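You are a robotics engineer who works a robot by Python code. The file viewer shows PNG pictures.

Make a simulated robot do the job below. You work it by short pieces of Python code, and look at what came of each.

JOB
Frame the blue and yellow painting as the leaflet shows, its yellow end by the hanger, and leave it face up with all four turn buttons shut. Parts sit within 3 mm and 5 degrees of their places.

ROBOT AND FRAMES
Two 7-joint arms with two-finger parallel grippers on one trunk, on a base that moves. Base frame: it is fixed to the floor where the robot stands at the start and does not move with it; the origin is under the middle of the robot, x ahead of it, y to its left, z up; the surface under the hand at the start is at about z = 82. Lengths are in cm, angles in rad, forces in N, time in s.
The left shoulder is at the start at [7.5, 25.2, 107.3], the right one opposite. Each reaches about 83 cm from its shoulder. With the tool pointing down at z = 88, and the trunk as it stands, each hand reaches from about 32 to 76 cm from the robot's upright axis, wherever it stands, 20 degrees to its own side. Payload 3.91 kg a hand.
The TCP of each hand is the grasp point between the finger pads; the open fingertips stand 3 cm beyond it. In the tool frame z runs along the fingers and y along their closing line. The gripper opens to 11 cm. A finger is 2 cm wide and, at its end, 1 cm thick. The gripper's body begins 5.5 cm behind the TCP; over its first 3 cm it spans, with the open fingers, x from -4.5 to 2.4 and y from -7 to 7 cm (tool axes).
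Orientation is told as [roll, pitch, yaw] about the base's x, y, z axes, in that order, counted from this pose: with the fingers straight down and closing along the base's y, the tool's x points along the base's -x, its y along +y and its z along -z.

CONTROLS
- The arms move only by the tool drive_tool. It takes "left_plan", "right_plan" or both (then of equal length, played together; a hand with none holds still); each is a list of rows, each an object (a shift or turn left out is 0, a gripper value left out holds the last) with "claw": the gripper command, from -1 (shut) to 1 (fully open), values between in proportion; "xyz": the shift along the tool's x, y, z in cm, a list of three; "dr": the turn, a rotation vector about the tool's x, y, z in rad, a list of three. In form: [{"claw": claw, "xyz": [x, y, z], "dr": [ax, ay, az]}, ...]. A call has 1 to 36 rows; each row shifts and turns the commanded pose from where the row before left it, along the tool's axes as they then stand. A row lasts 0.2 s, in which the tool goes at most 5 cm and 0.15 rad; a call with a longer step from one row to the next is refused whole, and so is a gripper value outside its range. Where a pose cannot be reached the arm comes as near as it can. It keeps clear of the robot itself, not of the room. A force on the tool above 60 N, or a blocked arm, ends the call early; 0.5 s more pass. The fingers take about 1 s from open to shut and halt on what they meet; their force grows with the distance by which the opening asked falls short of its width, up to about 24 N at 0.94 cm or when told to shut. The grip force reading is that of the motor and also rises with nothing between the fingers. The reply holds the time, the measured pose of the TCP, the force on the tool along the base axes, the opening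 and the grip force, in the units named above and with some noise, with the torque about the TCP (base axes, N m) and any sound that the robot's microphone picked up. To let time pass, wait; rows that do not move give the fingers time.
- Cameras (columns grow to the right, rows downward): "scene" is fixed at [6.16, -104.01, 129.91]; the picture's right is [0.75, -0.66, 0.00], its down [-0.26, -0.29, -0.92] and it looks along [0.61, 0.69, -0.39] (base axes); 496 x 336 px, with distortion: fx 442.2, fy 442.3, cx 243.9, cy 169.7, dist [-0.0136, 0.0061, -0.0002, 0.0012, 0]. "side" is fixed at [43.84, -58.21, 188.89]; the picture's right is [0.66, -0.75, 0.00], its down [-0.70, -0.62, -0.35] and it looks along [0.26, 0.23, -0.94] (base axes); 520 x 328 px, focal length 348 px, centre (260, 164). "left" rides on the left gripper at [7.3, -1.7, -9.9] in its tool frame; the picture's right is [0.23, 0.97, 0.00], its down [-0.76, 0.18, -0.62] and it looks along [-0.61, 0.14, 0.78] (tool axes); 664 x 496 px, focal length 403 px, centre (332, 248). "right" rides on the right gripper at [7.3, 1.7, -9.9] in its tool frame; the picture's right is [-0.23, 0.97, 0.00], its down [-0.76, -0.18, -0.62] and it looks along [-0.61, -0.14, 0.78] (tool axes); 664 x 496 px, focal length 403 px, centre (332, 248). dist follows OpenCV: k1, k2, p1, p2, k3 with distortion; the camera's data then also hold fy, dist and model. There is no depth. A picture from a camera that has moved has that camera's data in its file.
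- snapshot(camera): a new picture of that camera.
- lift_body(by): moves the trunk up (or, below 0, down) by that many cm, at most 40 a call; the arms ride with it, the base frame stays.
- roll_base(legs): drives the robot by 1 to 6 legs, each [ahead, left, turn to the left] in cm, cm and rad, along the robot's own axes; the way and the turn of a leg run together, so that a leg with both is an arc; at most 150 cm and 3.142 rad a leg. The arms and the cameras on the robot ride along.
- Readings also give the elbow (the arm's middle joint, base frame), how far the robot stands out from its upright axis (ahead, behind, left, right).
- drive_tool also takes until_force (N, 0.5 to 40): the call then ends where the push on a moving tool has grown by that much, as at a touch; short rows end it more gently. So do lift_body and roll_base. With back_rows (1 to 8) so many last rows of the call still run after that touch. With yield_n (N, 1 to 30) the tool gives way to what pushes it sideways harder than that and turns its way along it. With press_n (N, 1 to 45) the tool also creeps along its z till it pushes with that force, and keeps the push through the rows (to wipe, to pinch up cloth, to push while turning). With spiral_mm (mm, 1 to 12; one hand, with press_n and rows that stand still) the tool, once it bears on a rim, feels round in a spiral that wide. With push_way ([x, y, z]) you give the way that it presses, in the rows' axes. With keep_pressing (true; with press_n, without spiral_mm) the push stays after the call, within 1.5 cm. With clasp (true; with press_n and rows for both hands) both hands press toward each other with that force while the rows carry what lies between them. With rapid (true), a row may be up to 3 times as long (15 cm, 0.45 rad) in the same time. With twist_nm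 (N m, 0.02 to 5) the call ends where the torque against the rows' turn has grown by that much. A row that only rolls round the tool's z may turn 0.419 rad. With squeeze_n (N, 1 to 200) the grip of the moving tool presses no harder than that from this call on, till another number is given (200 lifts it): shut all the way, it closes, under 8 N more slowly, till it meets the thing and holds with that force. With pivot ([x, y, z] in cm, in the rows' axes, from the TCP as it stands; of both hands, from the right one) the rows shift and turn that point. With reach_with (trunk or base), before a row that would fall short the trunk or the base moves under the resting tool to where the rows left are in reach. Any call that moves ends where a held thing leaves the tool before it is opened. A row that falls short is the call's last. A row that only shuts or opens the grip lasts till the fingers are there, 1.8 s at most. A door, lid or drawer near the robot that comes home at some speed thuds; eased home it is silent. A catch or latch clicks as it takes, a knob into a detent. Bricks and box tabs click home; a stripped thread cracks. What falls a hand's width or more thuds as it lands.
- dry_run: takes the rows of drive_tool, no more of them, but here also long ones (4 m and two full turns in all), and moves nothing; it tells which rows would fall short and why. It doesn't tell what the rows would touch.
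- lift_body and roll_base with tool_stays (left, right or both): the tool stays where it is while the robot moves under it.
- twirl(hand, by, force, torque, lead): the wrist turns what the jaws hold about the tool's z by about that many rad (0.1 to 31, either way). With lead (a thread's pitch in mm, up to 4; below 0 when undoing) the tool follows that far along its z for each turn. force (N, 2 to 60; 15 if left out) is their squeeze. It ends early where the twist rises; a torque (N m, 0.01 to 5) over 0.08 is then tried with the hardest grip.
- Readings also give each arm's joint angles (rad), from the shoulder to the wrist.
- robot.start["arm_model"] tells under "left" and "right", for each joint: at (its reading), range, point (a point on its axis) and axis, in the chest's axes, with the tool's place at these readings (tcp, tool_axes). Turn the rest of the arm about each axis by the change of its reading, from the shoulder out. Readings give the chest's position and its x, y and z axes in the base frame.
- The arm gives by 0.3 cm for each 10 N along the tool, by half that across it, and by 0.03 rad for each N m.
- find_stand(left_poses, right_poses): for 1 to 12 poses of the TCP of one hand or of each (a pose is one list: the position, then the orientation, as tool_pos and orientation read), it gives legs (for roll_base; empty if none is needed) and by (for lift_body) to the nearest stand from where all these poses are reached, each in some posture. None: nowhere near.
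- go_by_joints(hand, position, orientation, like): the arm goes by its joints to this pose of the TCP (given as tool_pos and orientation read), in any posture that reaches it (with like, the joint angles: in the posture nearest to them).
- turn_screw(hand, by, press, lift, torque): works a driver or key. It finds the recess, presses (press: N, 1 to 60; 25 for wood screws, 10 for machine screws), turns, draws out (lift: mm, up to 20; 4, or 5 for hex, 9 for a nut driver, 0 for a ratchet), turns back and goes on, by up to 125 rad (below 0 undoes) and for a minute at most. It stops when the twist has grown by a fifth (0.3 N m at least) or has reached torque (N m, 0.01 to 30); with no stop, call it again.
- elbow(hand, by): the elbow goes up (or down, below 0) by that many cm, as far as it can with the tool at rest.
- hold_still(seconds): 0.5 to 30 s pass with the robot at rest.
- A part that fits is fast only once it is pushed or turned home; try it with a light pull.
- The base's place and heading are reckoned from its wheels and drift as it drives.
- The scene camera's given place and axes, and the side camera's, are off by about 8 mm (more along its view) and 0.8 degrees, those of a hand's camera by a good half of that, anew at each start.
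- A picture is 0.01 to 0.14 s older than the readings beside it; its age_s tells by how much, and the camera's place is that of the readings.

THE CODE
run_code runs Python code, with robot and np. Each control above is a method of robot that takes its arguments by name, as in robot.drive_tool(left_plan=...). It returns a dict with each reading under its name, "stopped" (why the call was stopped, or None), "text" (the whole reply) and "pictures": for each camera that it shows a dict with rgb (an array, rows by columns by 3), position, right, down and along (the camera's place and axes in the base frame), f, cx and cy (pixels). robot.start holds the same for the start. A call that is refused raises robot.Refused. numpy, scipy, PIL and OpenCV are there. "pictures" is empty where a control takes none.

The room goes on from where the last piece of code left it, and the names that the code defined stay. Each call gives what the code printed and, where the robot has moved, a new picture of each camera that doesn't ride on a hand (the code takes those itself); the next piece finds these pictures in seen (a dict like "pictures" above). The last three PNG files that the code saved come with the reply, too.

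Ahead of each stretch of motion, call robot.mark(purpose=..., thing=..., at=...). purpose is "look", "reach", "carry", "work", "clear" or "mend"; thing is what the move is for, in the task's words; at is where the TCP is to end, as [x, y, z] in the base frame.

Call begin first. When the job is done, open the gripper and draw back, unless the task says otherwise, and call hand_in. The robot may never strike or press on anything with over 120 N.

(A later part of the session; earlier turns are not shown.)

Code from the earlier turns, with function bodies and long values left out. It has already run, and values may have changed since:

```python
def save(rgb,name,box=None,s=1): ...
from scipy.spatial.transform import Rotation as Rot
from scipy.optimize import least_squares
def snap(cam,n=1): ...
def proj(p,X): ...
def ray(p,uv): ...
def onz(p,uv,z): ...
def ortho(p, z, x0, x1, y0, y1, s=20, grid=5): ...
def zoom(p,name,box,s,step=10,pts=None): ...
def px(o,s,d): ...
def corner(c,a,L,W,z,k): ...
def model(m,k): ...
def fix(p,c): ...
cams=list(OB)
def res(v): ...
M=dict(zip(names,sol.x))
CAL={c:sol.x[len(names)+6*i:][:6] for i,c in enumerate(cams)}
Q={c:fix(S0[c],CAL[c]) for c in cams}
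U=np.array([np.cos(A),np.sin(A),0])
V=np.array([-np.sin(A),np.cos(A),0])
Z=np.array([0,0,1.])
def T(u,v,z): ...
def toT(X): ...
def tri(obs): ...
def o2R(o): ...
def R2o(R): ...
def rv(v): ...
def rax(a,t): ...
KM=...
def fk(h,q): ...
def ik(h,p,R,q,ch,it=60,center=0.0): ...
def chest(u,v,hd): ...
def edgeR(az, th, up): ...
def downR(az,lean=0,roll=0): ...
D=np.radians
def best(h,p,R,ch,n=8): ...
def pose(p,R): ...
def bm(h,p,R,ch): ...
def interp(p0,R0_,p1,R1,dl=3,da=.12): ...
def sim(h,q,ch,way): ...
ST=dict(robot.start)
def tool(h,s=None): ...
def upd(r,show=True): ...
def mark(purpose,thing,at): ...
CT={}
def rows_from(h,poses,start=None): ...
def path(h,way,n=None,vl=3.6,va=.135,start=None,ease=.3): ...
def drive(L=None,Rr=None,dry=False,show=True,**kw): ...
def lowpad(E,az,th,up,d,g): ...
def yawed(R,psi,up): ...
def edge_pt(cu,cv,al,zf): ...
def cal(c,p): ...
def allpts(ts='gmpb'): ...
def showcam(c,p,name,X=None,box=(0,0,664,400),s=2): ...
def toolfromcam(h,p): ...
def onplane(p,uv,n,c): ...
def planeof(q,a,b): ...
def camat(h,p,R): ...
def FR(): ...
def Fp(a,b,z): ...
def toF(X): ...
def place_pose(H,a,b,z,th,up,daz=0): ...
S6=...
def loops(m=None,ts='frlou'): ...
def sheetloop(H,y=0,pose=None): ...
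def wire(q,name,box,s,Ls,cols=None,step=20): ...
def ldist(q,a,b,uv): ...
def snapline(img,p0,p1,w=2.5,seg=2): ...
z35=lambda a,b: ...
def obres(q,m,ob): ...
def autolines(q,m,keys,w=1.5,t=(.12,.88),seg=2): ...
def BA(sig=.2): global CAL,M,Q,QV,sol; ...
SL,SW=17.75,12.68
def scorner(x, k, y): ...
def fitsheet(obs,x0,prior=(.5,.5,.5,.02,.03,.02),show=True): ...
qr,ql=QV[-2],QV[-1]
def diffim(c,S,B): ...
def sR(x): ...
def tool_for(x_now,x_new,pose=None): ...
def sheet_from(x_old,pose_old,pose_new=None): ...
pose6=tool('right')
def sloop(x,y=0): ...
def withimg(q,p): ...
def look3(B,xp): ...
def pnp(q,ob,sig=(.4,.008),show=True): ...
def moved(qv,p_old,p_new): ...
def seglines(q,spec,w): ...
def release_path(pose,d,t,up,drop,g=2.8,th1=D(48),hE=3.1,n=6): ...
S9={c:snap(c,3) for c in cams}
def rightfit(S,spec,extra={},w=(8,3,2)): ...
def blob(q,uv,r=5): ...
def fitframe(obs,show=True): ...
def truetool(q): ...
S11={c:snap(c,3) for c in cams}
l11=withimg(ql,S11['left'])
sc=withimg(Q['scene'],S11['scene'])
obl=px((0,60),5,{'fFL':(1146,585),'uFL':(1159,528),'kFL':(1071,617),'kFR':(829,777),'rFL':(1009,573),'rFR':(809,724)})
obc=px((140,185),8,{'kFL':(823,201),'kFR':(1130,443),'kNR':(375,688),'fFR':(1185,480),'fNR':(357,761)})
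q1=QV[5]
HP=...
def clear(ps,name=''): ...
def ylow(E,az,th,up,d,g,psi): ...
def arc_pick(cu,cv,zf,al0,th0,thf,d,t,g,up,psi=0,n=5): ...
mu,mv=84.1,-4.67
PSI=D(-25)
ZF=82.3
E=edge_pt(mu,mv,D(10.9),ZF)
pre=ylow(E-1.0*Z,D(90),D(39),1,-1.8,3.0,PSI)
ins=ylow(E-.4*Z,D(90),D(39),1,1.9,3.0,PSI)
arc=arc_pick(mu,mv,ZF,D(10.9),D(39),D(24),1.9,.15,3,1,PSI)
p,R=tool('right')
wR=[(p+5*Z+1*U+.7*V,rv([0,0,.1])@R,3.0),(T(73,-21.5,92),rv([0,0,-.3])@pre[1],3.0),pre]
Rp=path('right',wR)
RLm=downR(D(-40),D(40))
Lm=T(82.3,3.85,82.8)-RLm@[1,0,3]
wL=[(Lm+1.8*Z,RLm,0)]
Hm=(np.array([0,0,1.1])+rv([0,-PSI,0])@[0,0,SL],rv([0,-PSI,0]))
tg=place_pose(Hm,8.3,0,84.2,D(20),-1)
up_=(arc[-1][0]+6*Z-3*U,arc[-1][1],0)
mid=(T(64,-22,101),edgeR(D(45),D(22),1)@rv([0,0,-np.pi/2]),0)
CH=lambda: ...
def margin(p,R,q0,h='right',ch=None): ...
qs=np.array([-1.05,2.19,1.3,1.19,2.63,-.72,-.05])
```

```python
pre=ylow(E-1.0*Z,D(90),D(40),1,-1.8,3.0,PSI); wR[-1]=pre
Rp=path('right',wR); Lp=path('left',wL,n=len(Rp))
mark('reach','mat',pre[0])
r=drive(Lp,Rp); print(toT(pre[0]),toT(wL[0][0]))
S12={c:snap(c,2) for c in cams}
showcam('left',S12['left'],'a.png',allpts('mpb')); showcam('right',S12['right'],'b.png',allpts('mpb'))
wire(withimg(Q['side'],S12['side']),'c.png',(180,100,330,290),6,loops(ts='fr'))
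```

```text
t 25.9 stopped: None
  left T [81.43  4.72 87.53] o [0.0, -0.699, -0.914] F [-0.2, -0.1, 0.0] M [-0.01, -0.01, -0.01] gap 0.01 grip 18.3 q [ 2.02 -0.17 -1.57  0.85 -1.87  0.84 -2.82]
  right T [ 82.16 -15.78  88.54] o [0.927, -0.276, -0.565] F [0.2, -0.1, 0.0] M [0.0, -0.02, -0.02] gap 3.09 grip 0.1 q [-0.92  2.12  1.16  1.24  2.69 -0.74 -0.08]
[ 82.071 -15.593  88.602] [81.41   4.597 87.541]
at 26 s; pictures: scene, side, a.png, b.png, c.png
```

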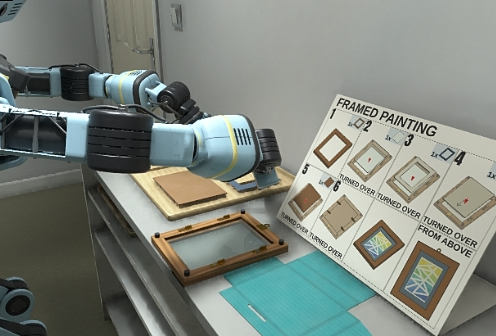

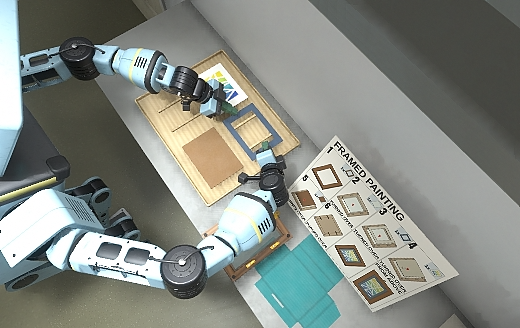

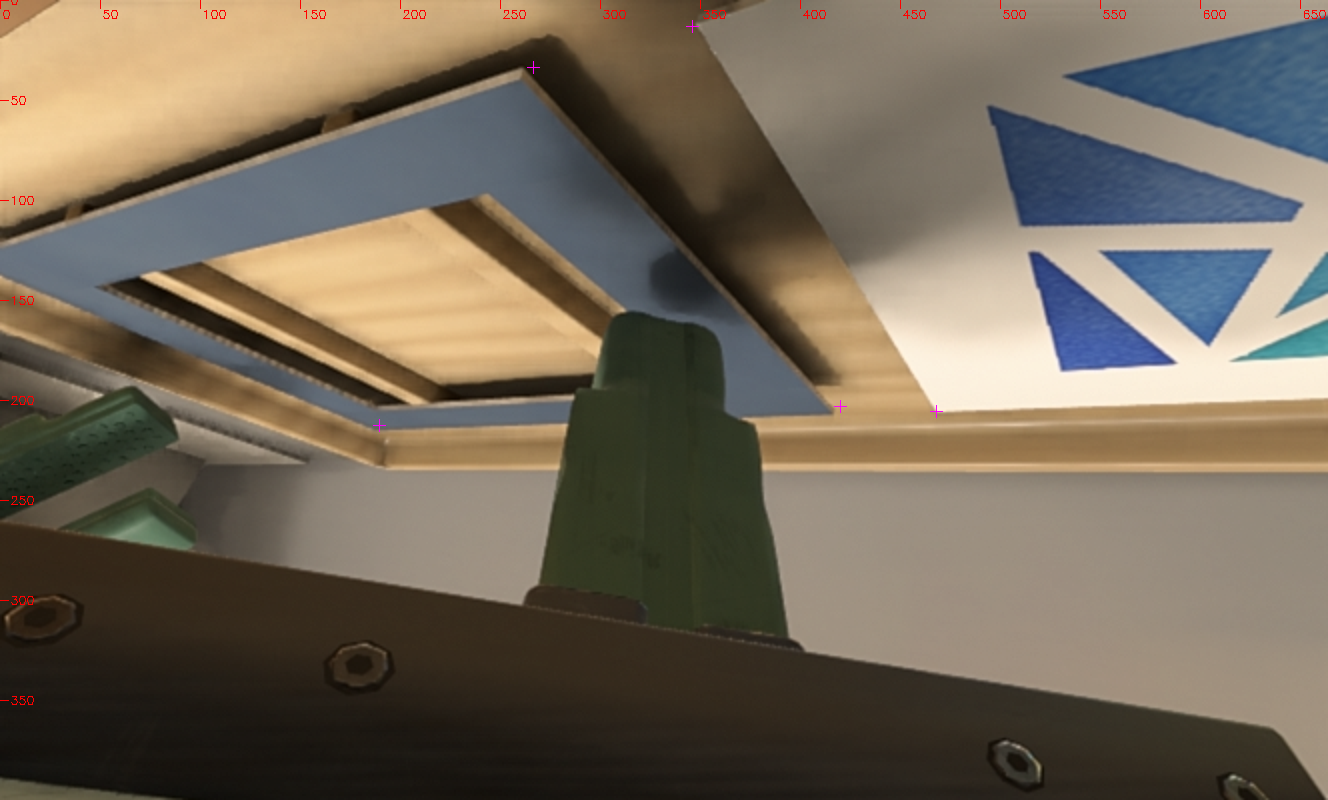

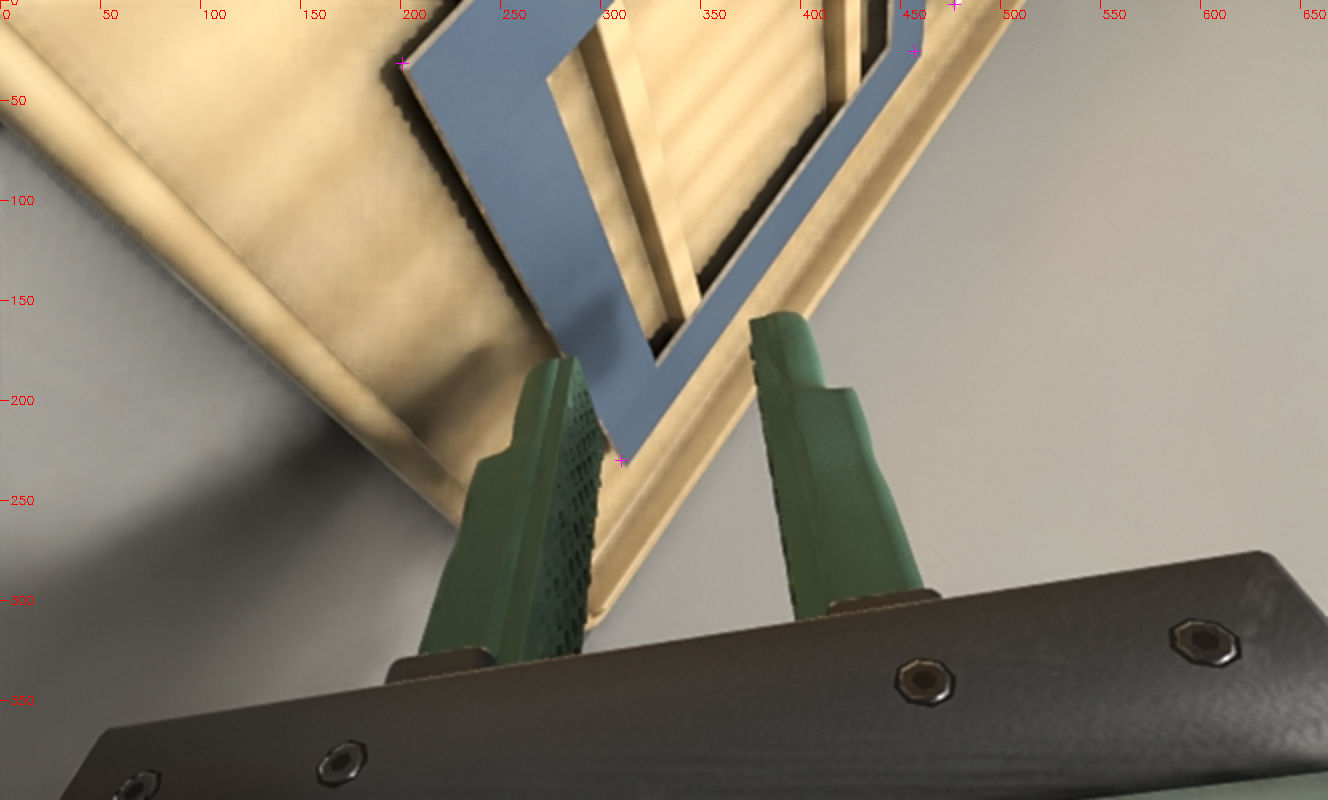

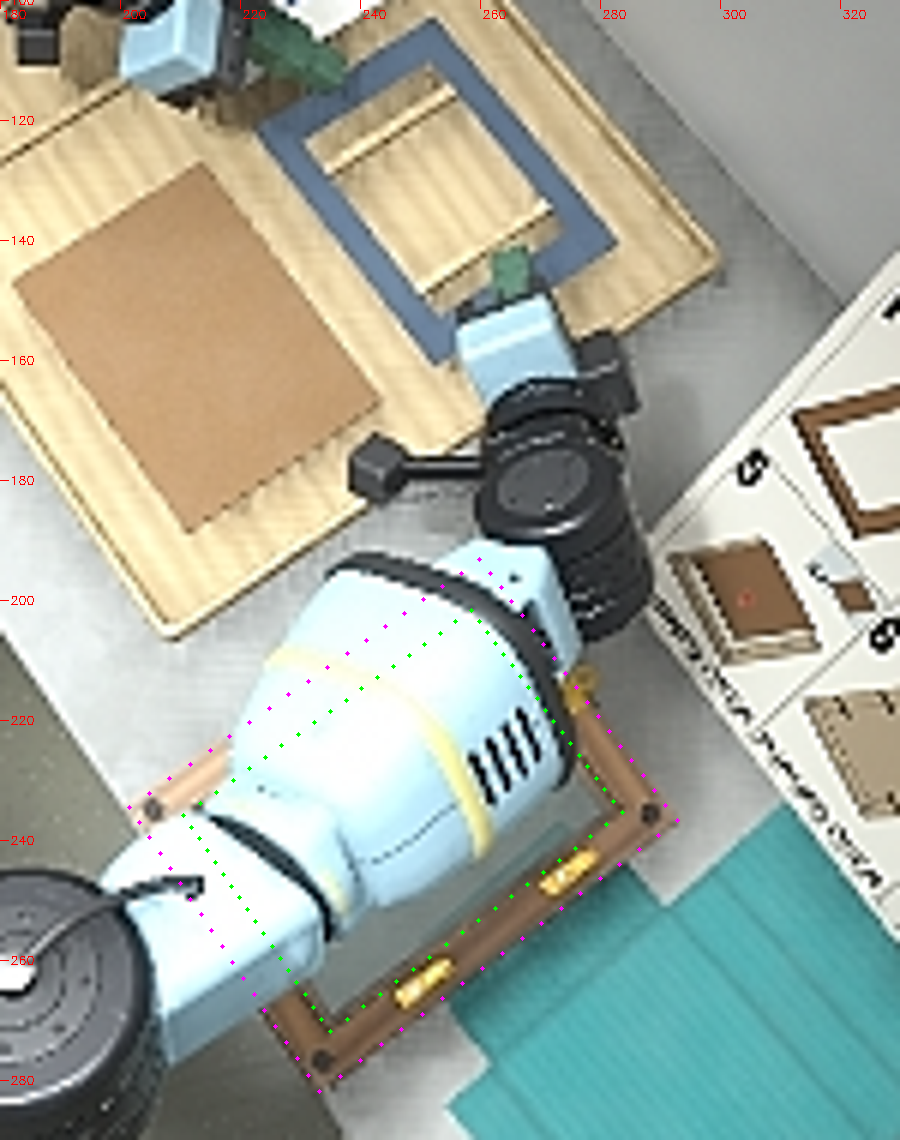

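```python
Lm=T(82.3,3.65,0)-RLm@[1,0,3]
Lp=[(Lm+z*Z,RLm,0) for z in [84.2,83.8]+list(np.arange(83.55,82.3,-.11))]
mark('work','mat',Lm+82.8*Z)
r=drive(Lp,until_force=4); pl,Rl=tool('left'); print(toT(pl+Rl@[1,0,3]))
S13={c:snap(c,2) for c in ('left','right')}
EP=np.array([E+U*k for k in(-6.34,-3,0,6.34)])
showcam('left',S13['left'],'a.png',EP); showcam('right',S13['right'],'b.png',EP)
```

```text
t 29.4 stopped: stopped in row 14 (left hand): the force on the tool changed by as much as was asked; the commanded pose now lies on the row's line, as far along as the tool got
  left T [81.46  4.35 85.69] o [0.003, -0.703, -0.916] F [0.4, -0.4, 1.1] M [-0.01, 0.0, -0.02] gap 0.01 grip 18.3 q [ 1.99 -0.18 -1.58  0.83 -1.88  0.82 -2.82]
  right T [ 82.14 -15.81  88.56] o [0.922, -0.275, -0.567] F [-0.6, 0.3, 0.3] M [0.02, -0.05, -0.03] gap 3.09 grip 0.1 q [-0.92  2.12  1.16  1.25  2.69 -0.74 -0.08]
[82.364  3.601 82.755]
at 29 s; pictures: scene, side, a.png, b.png
```

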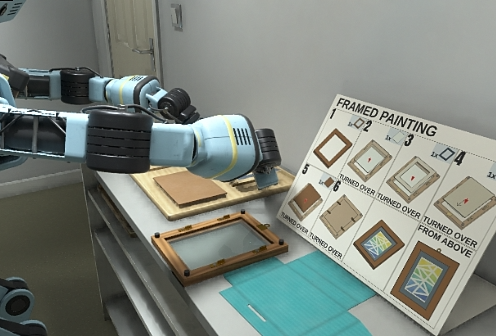

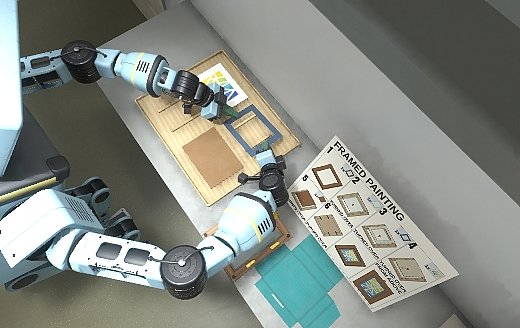

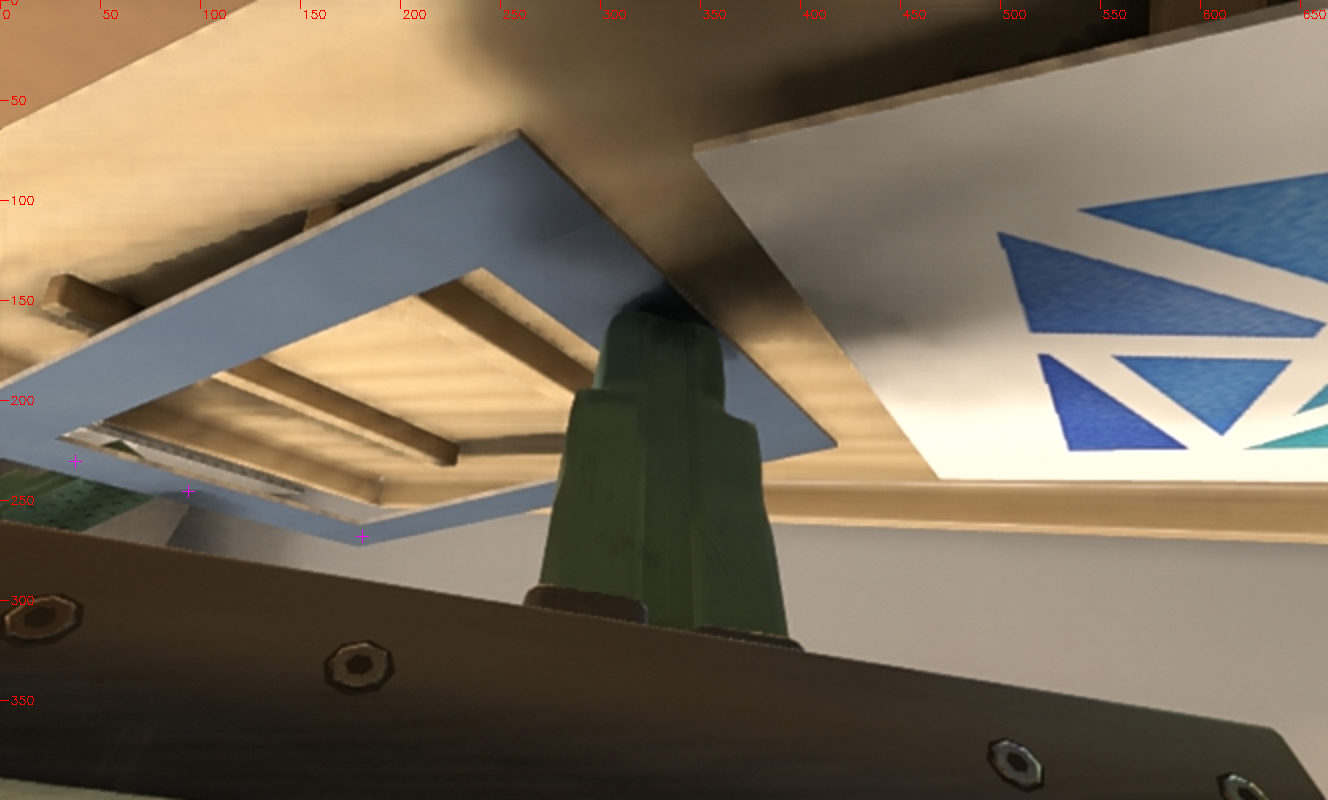

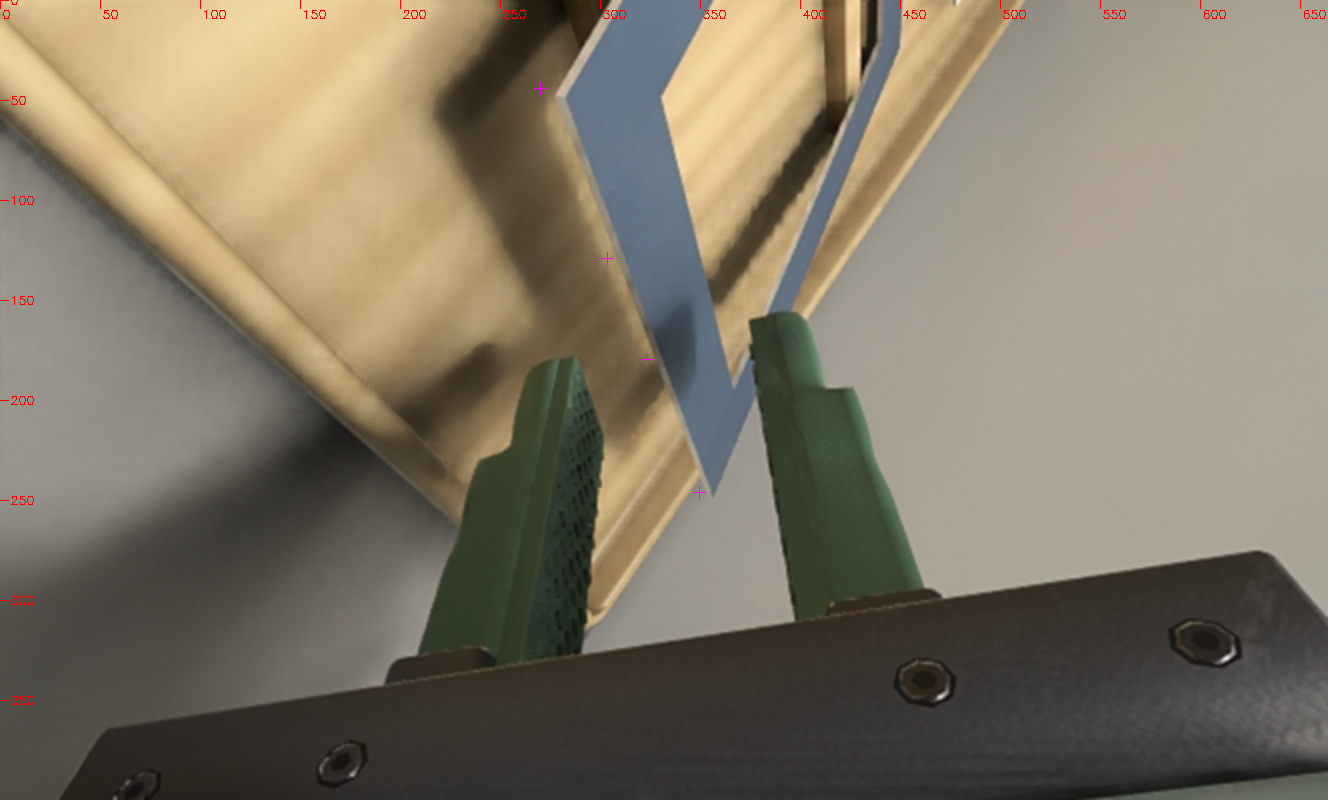

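```python
def edge_from(q,nr,fr,t,E0):
    s=least_squares(lambda x:np.r_[proj(q,T(x[0]-SW/2,x[1],x[2]))-nr,proj(q,T(x[0]+SW/2,x[1]+.2*t,x[2]+t))-fr,(x-toT(E0))/.25],toT(E0)); print('edge',s.x,s.fun.round(1)); return T(*s.x)
Em=edge_from(cal('right',S13['right']),(278,48),(356.5,248.5),.15,E); print(toT(E))
def pick_rows(Em,zf,th0,thf,d,t,psi):
    e=toT(Em); al=np.arcsin((e[2]-zf)/SL); cv=e[1]+SL*np.cos(al)-SL/2
    w=[ylow(Em-1.0*Z,D(90),th0,1,0.5,3.0,psi),ylow(Em-.35*Z,D(90),th0,1,d+.15,3.0,psi)]
    return path('right',w,vl=1.3),arc_pick(e[0],cv,zf,al,th0,thf,d,t,3.0,1,psi,n=6)
a1,a2=pick_rows(Em,82.4,D(40),D(30),1.85,.15,PSI)
mark('reach','mat',a1[-1][0])
r=drive(Rr=a1); print(toT(a1[-1][0]))
S14={c:snap(c,2) for c in ('right',)}
q=cal('right',S14['right']); showcam('right',S14['right'],'b.png',np.array([Em+U*k for k in(-6.34,-3,0,6.34)]))
```

```text
edge [ 84.185 -13.191  85.877] [ 0.2 -0.1 -0.6  0.1  0.3  0.1  0.9]
[ 84.1   -13.225  85.656]
t 30.4 stopped: None
  left T [81.46  4.34 85.69] o [0.003, -0.703, -0.916] F [1.3, 0.2, -0.1] M [-0.02, -0.02, 0.03] gap 0.01 grip 18.5 q [ 1.99 -0.18 -1.58  0.83 -1.88  0.82 -2.82]
  right T [ 83.81 -12.79  87.11] o [0.922, -0.276, -0.557] F [-0.1, 0.5, 0.8] M [-0.05, 0.0, 0.0] gap 3.09 grip 0.0 q [-0.97  2.21  1.18  1.19  2.71 -0.7  -0.08]
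[ 83.763 -12.921  87.259]
at 30 s; pictures: scene, side, b.png
```

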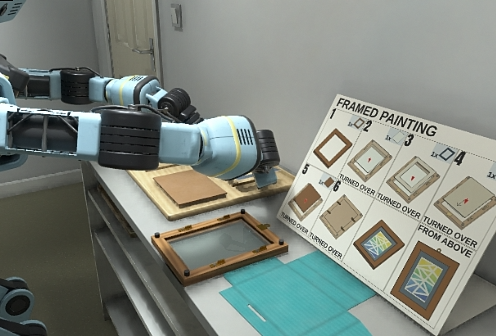

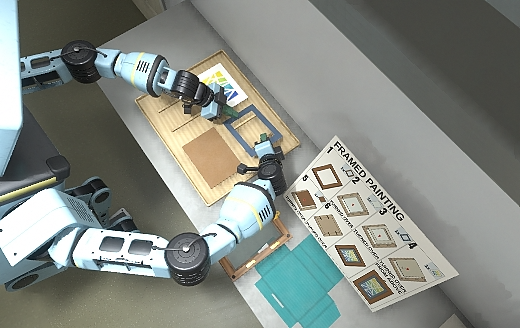

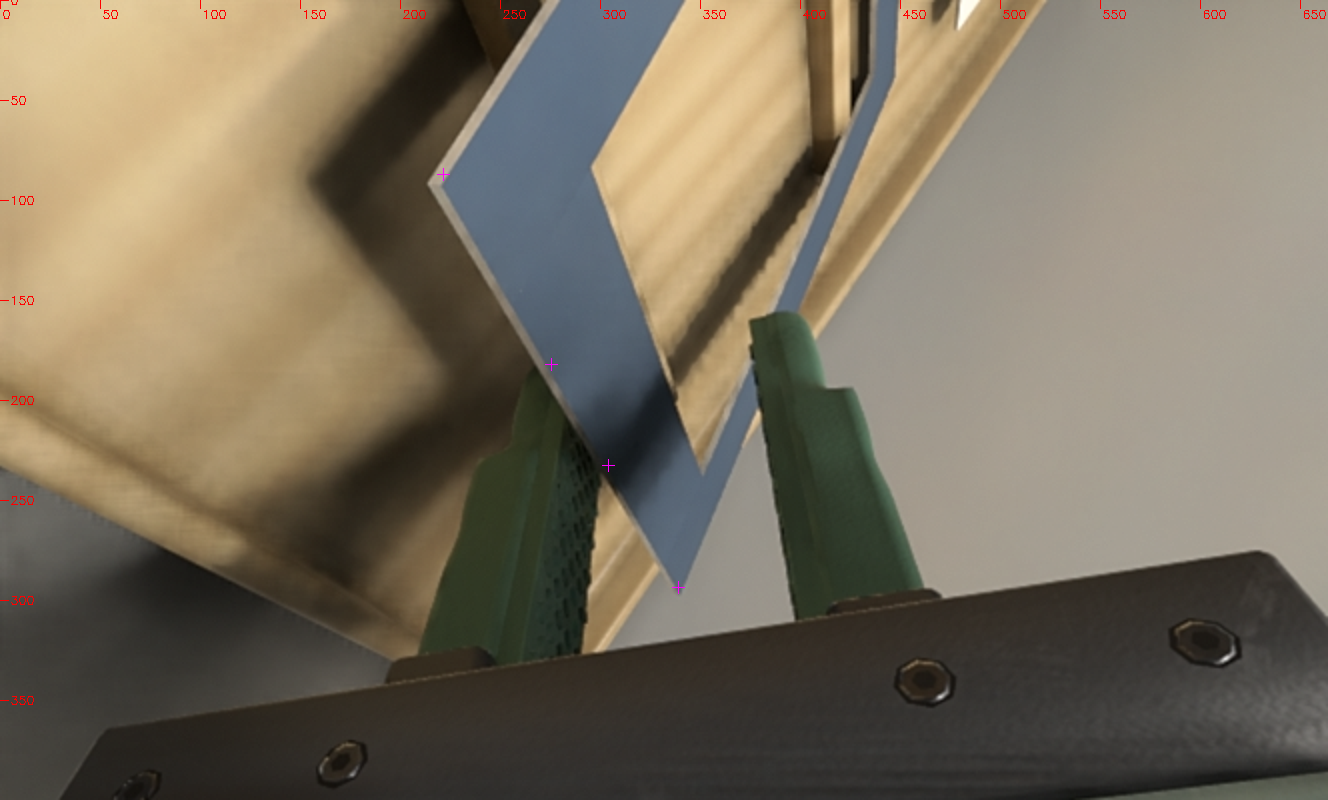

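```python
Em=edge_from(q,(213.5,92),(340,298),.15,Em)
_,a2=pick_rows(Em,82.35,D(40),D(30),1.9,.15,PSI)
def lift_and_shut(a2,name,dv=1.0):
    p0,R0r=tool('right'); Rp=[(p0,R0r,3.0)]+a2+[(a2[-1][0],a2[-1][1],0)]
    pl,Rl=tool('left'); Lp=[(pl+Z*z+V*v*dv,Rl,0) for z,v in[(.4,0),(1.6,0),(3.4,.5),(5.2,1.6),(6.6,3.2),(7.4,4.8),(7.8,5.8),(8,6)]]
    mark('work',name,Rp[-1][0]); r=drive(Lp,Rp); print(toT(Rp[-1][0])); return r
lift_and_shut(a2,'mat')
S15={c:snap(c,2) for c in ('left','right')}
showcam('left',S15['left'],'a.png',sheetloop(Hm)); showcam('right',S15['right'],'b.png',sheetloop(Hm))
```

```text
edge [ 84.114 -13.407  85.898] [ 0.3 -0.1 -0.5  0.1 -0.3 -0.9  0.1]
t 32.2 stopped: None
  left T [81.49 10.49 93.53] o [0.004, -0.703, -0.916] F [0.4, 0.5, -0.1] M [-0.01, 0.02, -0.01] gap 0.01 grip 18.7 q [ 2.12  0.03 -1.52  1.08 -1.82  0.94 -2.8 ]
  right T [ 83.68 -12.09  92.02] o [1.085, -0.213, -0.607] F [-0.2, 0.5, -0.2] M [0.03, -0.09, 0.04] gap 0.07 grip 24.0 q [-0.96  2.17  1.26  1.21  2.82 -0.76 -0.07]
[ 83.649 -12.102  91.888]
at 32 s; pictures: scene, side, a.png, b.png
```

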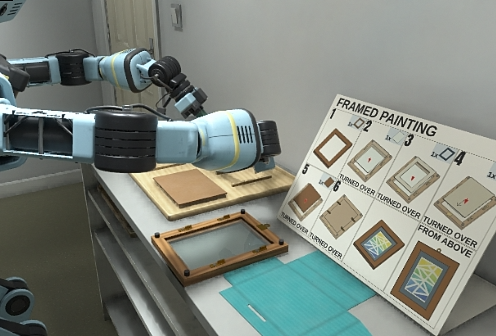

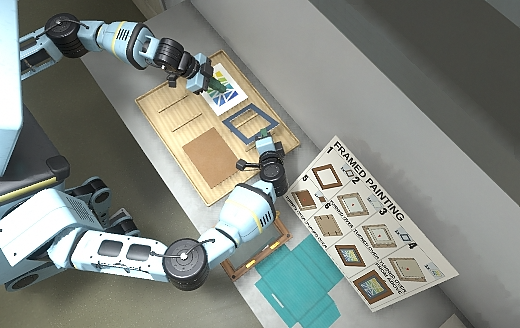

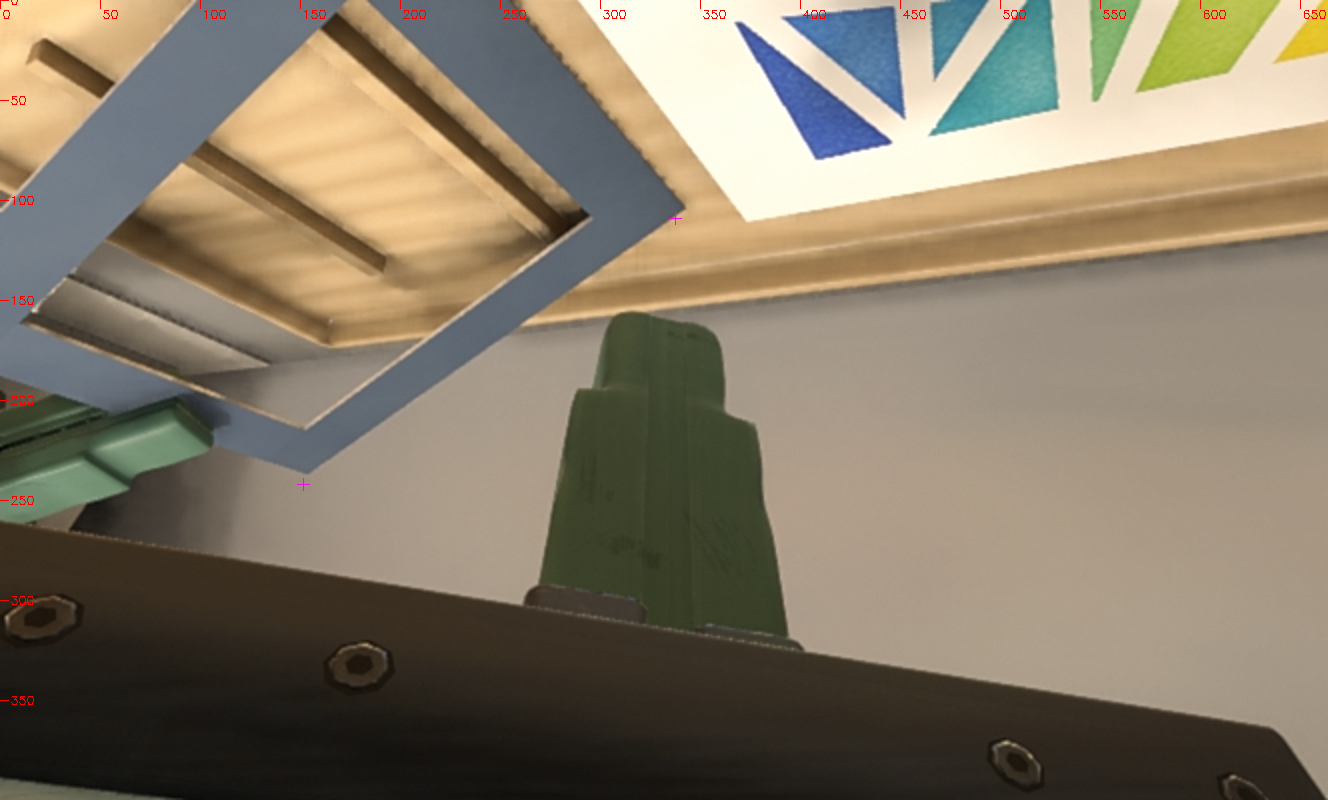

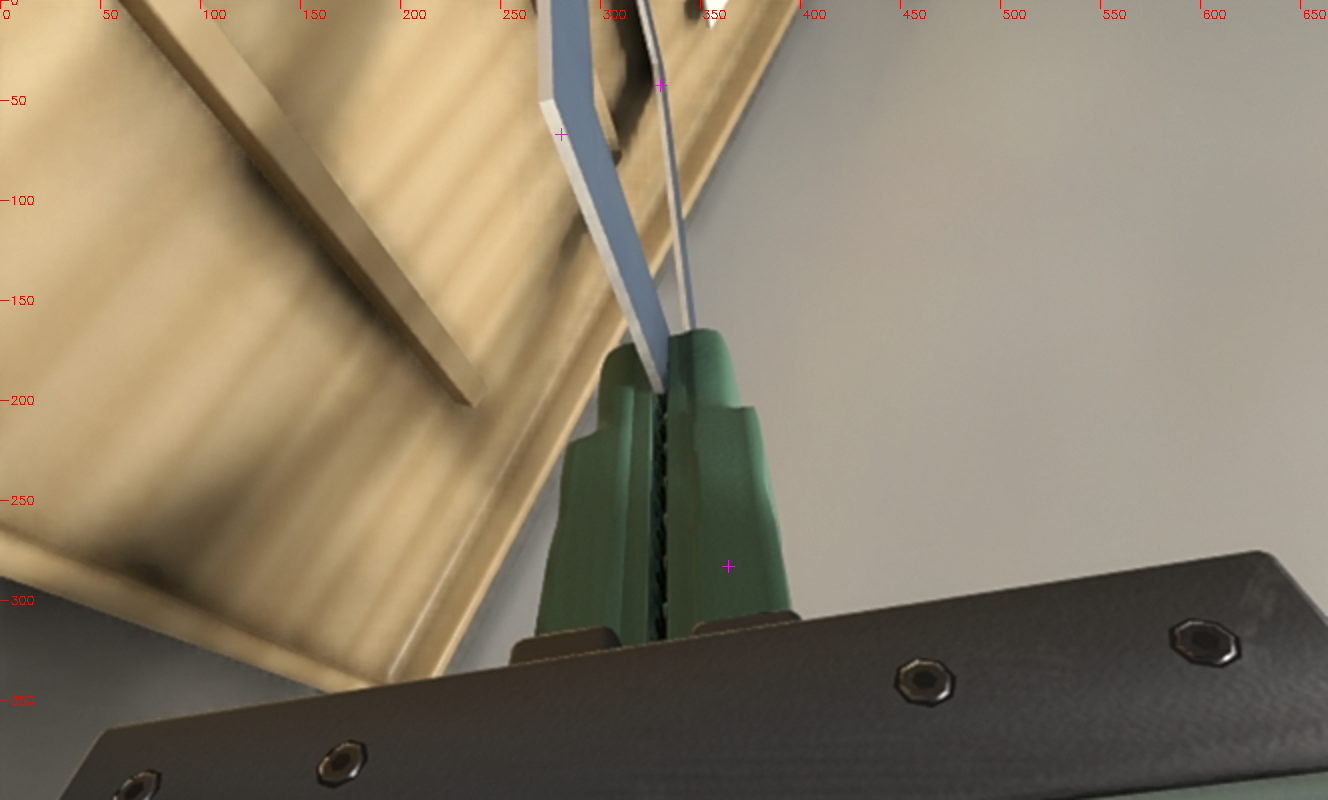

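```python
def mkH(x): Rs=rv([0,x[2],0]); return (np.array([x[0],0,x[1]])+Rs@[0,0,SL],Rs)
def hc(H,sx,far,y): return H[0]+H[1]@[sx*SW/2,y,0 if far else -SL]
cR=fix(CT['right'],CAL['right'])
def fit_inhand(Robs,Lq,Lobs,x0):
    p,R=tool('right')
    def res(x):
        H=mkH(x); out=list((x[:3]-x0)/[.4,.4,.02])+list(x[3:6]/.25)
        for k,uv in Robs:
            if k[0]=='line': out+=list(ldist(cR,hc(H,*k[1]),hc(H,*k[2]),uv)/2)
            else: out+=list((proj(cR,hc(H,*k))-uv)/[3,1.5])
        for k,uv in Lobs: out+=list((proj(Lq,p+x[3:6]+R@(hc(H,*k) if not isinstance(k,np.ndarray) else k))-uv)/1.5)
        return np.array(out)
    s=least_squares(res,np.r_[x0,0,0,0]); print('in hand',s.x,s.fun.round(1)); return s.x[:3]
xh=fit_inhand([((1,0,0),(273.5,50)),((-1,1,.07),(331,33))],cal('left',S15['left']),[((-1,1,.07),(342.5,104)),((-1,0,.07),(153.5,237)),(np.array([.94,.07,2.96]),(90,198.5))],np.array([0,1.1,-PSI]))
Hm=mkH(xh)
def flip_path(H,tg,lift=6):
    p,R=tool('right'); out=[]
    # blend: heading and pitch of the fingers go smoothly while the wrist rolls half a turn
    Rend=tg[1]@rv([0,0,np.pi])
    w=Rot.from_matrix(Rend@R.T).as_rotvec()
    a=toT(p); b=toT(tg[0]); way=[]
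    for f,fr,z in[(.03,0,a[2]+3),(.2,.2,98.5),(.5,.5,100.5),(.8,.8,98.5),(.97,.98,b[2]+3)]:
        x=a+(b-a)*f; way.append((T(x[0],x[1],z),rv(w*f)@R@rv([0,0,-np.pi*fr]),0))
    return path('right',way+[tg],vl=3.2)
tg=place_pose(Hm,8.3,0,84.0,D(20),-1)
Rp=flip_path(Hm,tg); print(len(Rp)); clear(Rp)
def sheetclear(H,Rp):
    X=toT(np.array([sheetloop(H,0,x[:2]) for x in Rp])); print('sheet lowest',X[...,2].min(1).round(1))
    dp=-(X[...,0]-78.6)*.865+(X[...,2]-82.2)*.502; dv=X[...,1]+28.3; print('leaflet',np.where(dv>0,np.hypot(np.maximum(dp,0),dv),dp).min().round(1),'max u',X[...,0].max().round(1),'max v',X[...,1].max(1).round(0))
sheetclear(Hm,Rp)
RLp=downR(D(-10),D(25)); Lpp=T(83.5,24.1,0)-RLp@[1,0,3]
Lp=path('left',[(Lpp+88*Z,RLp,0)],n=10)
drive(Lp,Rp,dry=True);
drive([(Lpp+82.5*Z,RLp,0)],dry=True);
```

```text
in hand [ 0.326  1.26   0.442  0.174  0.021 -0.174] [ 0.8  0.4  0.3  0.7  0.1 -0.7 -0.4 -0.1 -0.9  0.8 -0.4 -0.9  0.6  1.  -0.3  0.3]
21
 lowest body z over table 89.3, leaflet gap 4.7
sheet lowest [83.9 85.7 85.3 84.6 83.9 83.2 82.6 82.3 82.2 82.4 82.6 82.8 83.1 83.7 84.5 85.5 86.1 86.4 86.4 85.1 84. ]
leaflet 4.8 max u 90.0 max v [  4.   4.   2.   1.  -0.  -2.  -4.  -5.  -7.  -9. -10. -12. -14. -16. -18. -20. -21. -23. -25. -25. -26.]
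every row is in reach
every row is in reach
at 32 s; pictures: scene, side
```

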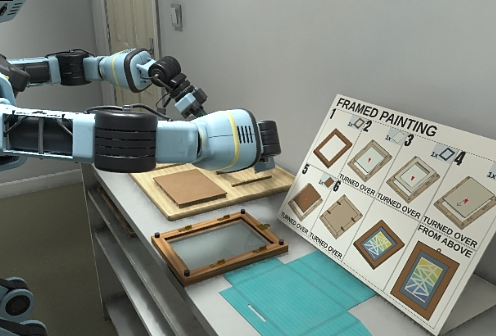

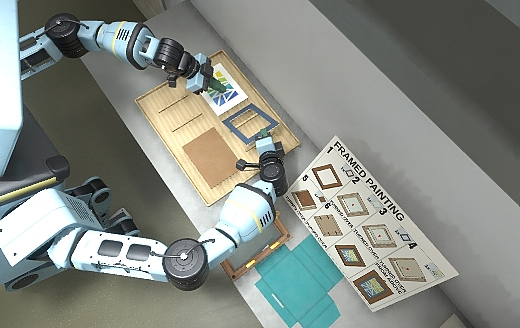

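```python
def flip_path(H,tg):
    p,R=tool('right'); Rend=tg[1]@rv([0,0,np.pi]); w=Rot.from_matrix(Rend@R.T).as_rotvec()
    a=toT(p); b=toT(tg[0]); way=[]
    for f,fr,z in[(.03,0,a[2]+3.2),(.2,.18,101.5),(.5,.5,105.5),(.8,.82,100),(.97,.98,b[2]+3)]:
        x=a+(b-a)*f; way.append((T(x[0],x[1],z),rv(w*f)@R@rv([0,0,-np.pi*fr]),0))
    return path('right',way+[tg],vl=3.4)
Rp=flip_path(Hm,tg); clear(Rp); sheetclear(Hm,Rp)
low=min(toT(sheetloop(Hm,0,x[:2]))[:,2].min() for x in Rp[2:-3])
r=drive(Lp,Rp,dry=True)
if 'every row' in r['text'] and low>85.5:
    mark('carry','mat',tg[0]); r=drive(Lp,Rp); print(toT(tg[0]),R2o(tg[1]))
    S16={c:snap(c,3) for c in ('scene','side','right')}
    wire(cal('right',S16['right']),'a.png',(150,0,664,380),2.6,loops(ts='fr')+[sheetloop(Hm)])
    wire(cal('side',S16['side']),'b.png',(190,180,305,290),10,loops(ts='fr')+[sheetloop(Hm)])
    wire(cal('scene',S16['scene']),'c.png',(135,185,305,290),8,loops(ts='fr')+[sheetloop(Hm)])
```

```text
lowest body z over table 89.3, leaflet gap 4.7
sheet lowest [83.9 86.  86.7 87.1 87.2 86.9 86.8 86.8 87.  87.3 87.6 87.5 87.4 87.3 87.3 87.5 87.6 87.2 86.5 85.1 84. ]
leaflet 5.7 max u 90.0 max v [  4.   4.   2.   1.  -1.  -2.  -4.  -6.  -7.  -9. -10. -12. -14. -16. -17. -19. -21. -23. -25. -25. -26.]
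every row is in reach
t 36.8 stopped: None
  left T [83.08 24.16 91.34] o [-0.002, -0.425, -0.395] F [0.0, -0.7, 0.1] M [-0.02, 0.01, -0.01] gap 0.01 grip 18.6 q [ 2.16  0.13 -1.59  1.01 -1.79  1.23 -2.48]
  right T [ 53.03 -32.81  90.62] o [-1.252, -0.152, 1.78] F [0.4, -0.6, -0.4] M [-0.01, 0.0, -0.02] gap 0.06 grip 24.0 q [-0.39  0.72  1.05  2.12  2.03 -0.78 -2.34]
[ 52.906 -32.484  90.508] [-1.253 -0.147  1.776]
at 37 s; pictures: scene, side, a.png, b.png, c.png
```

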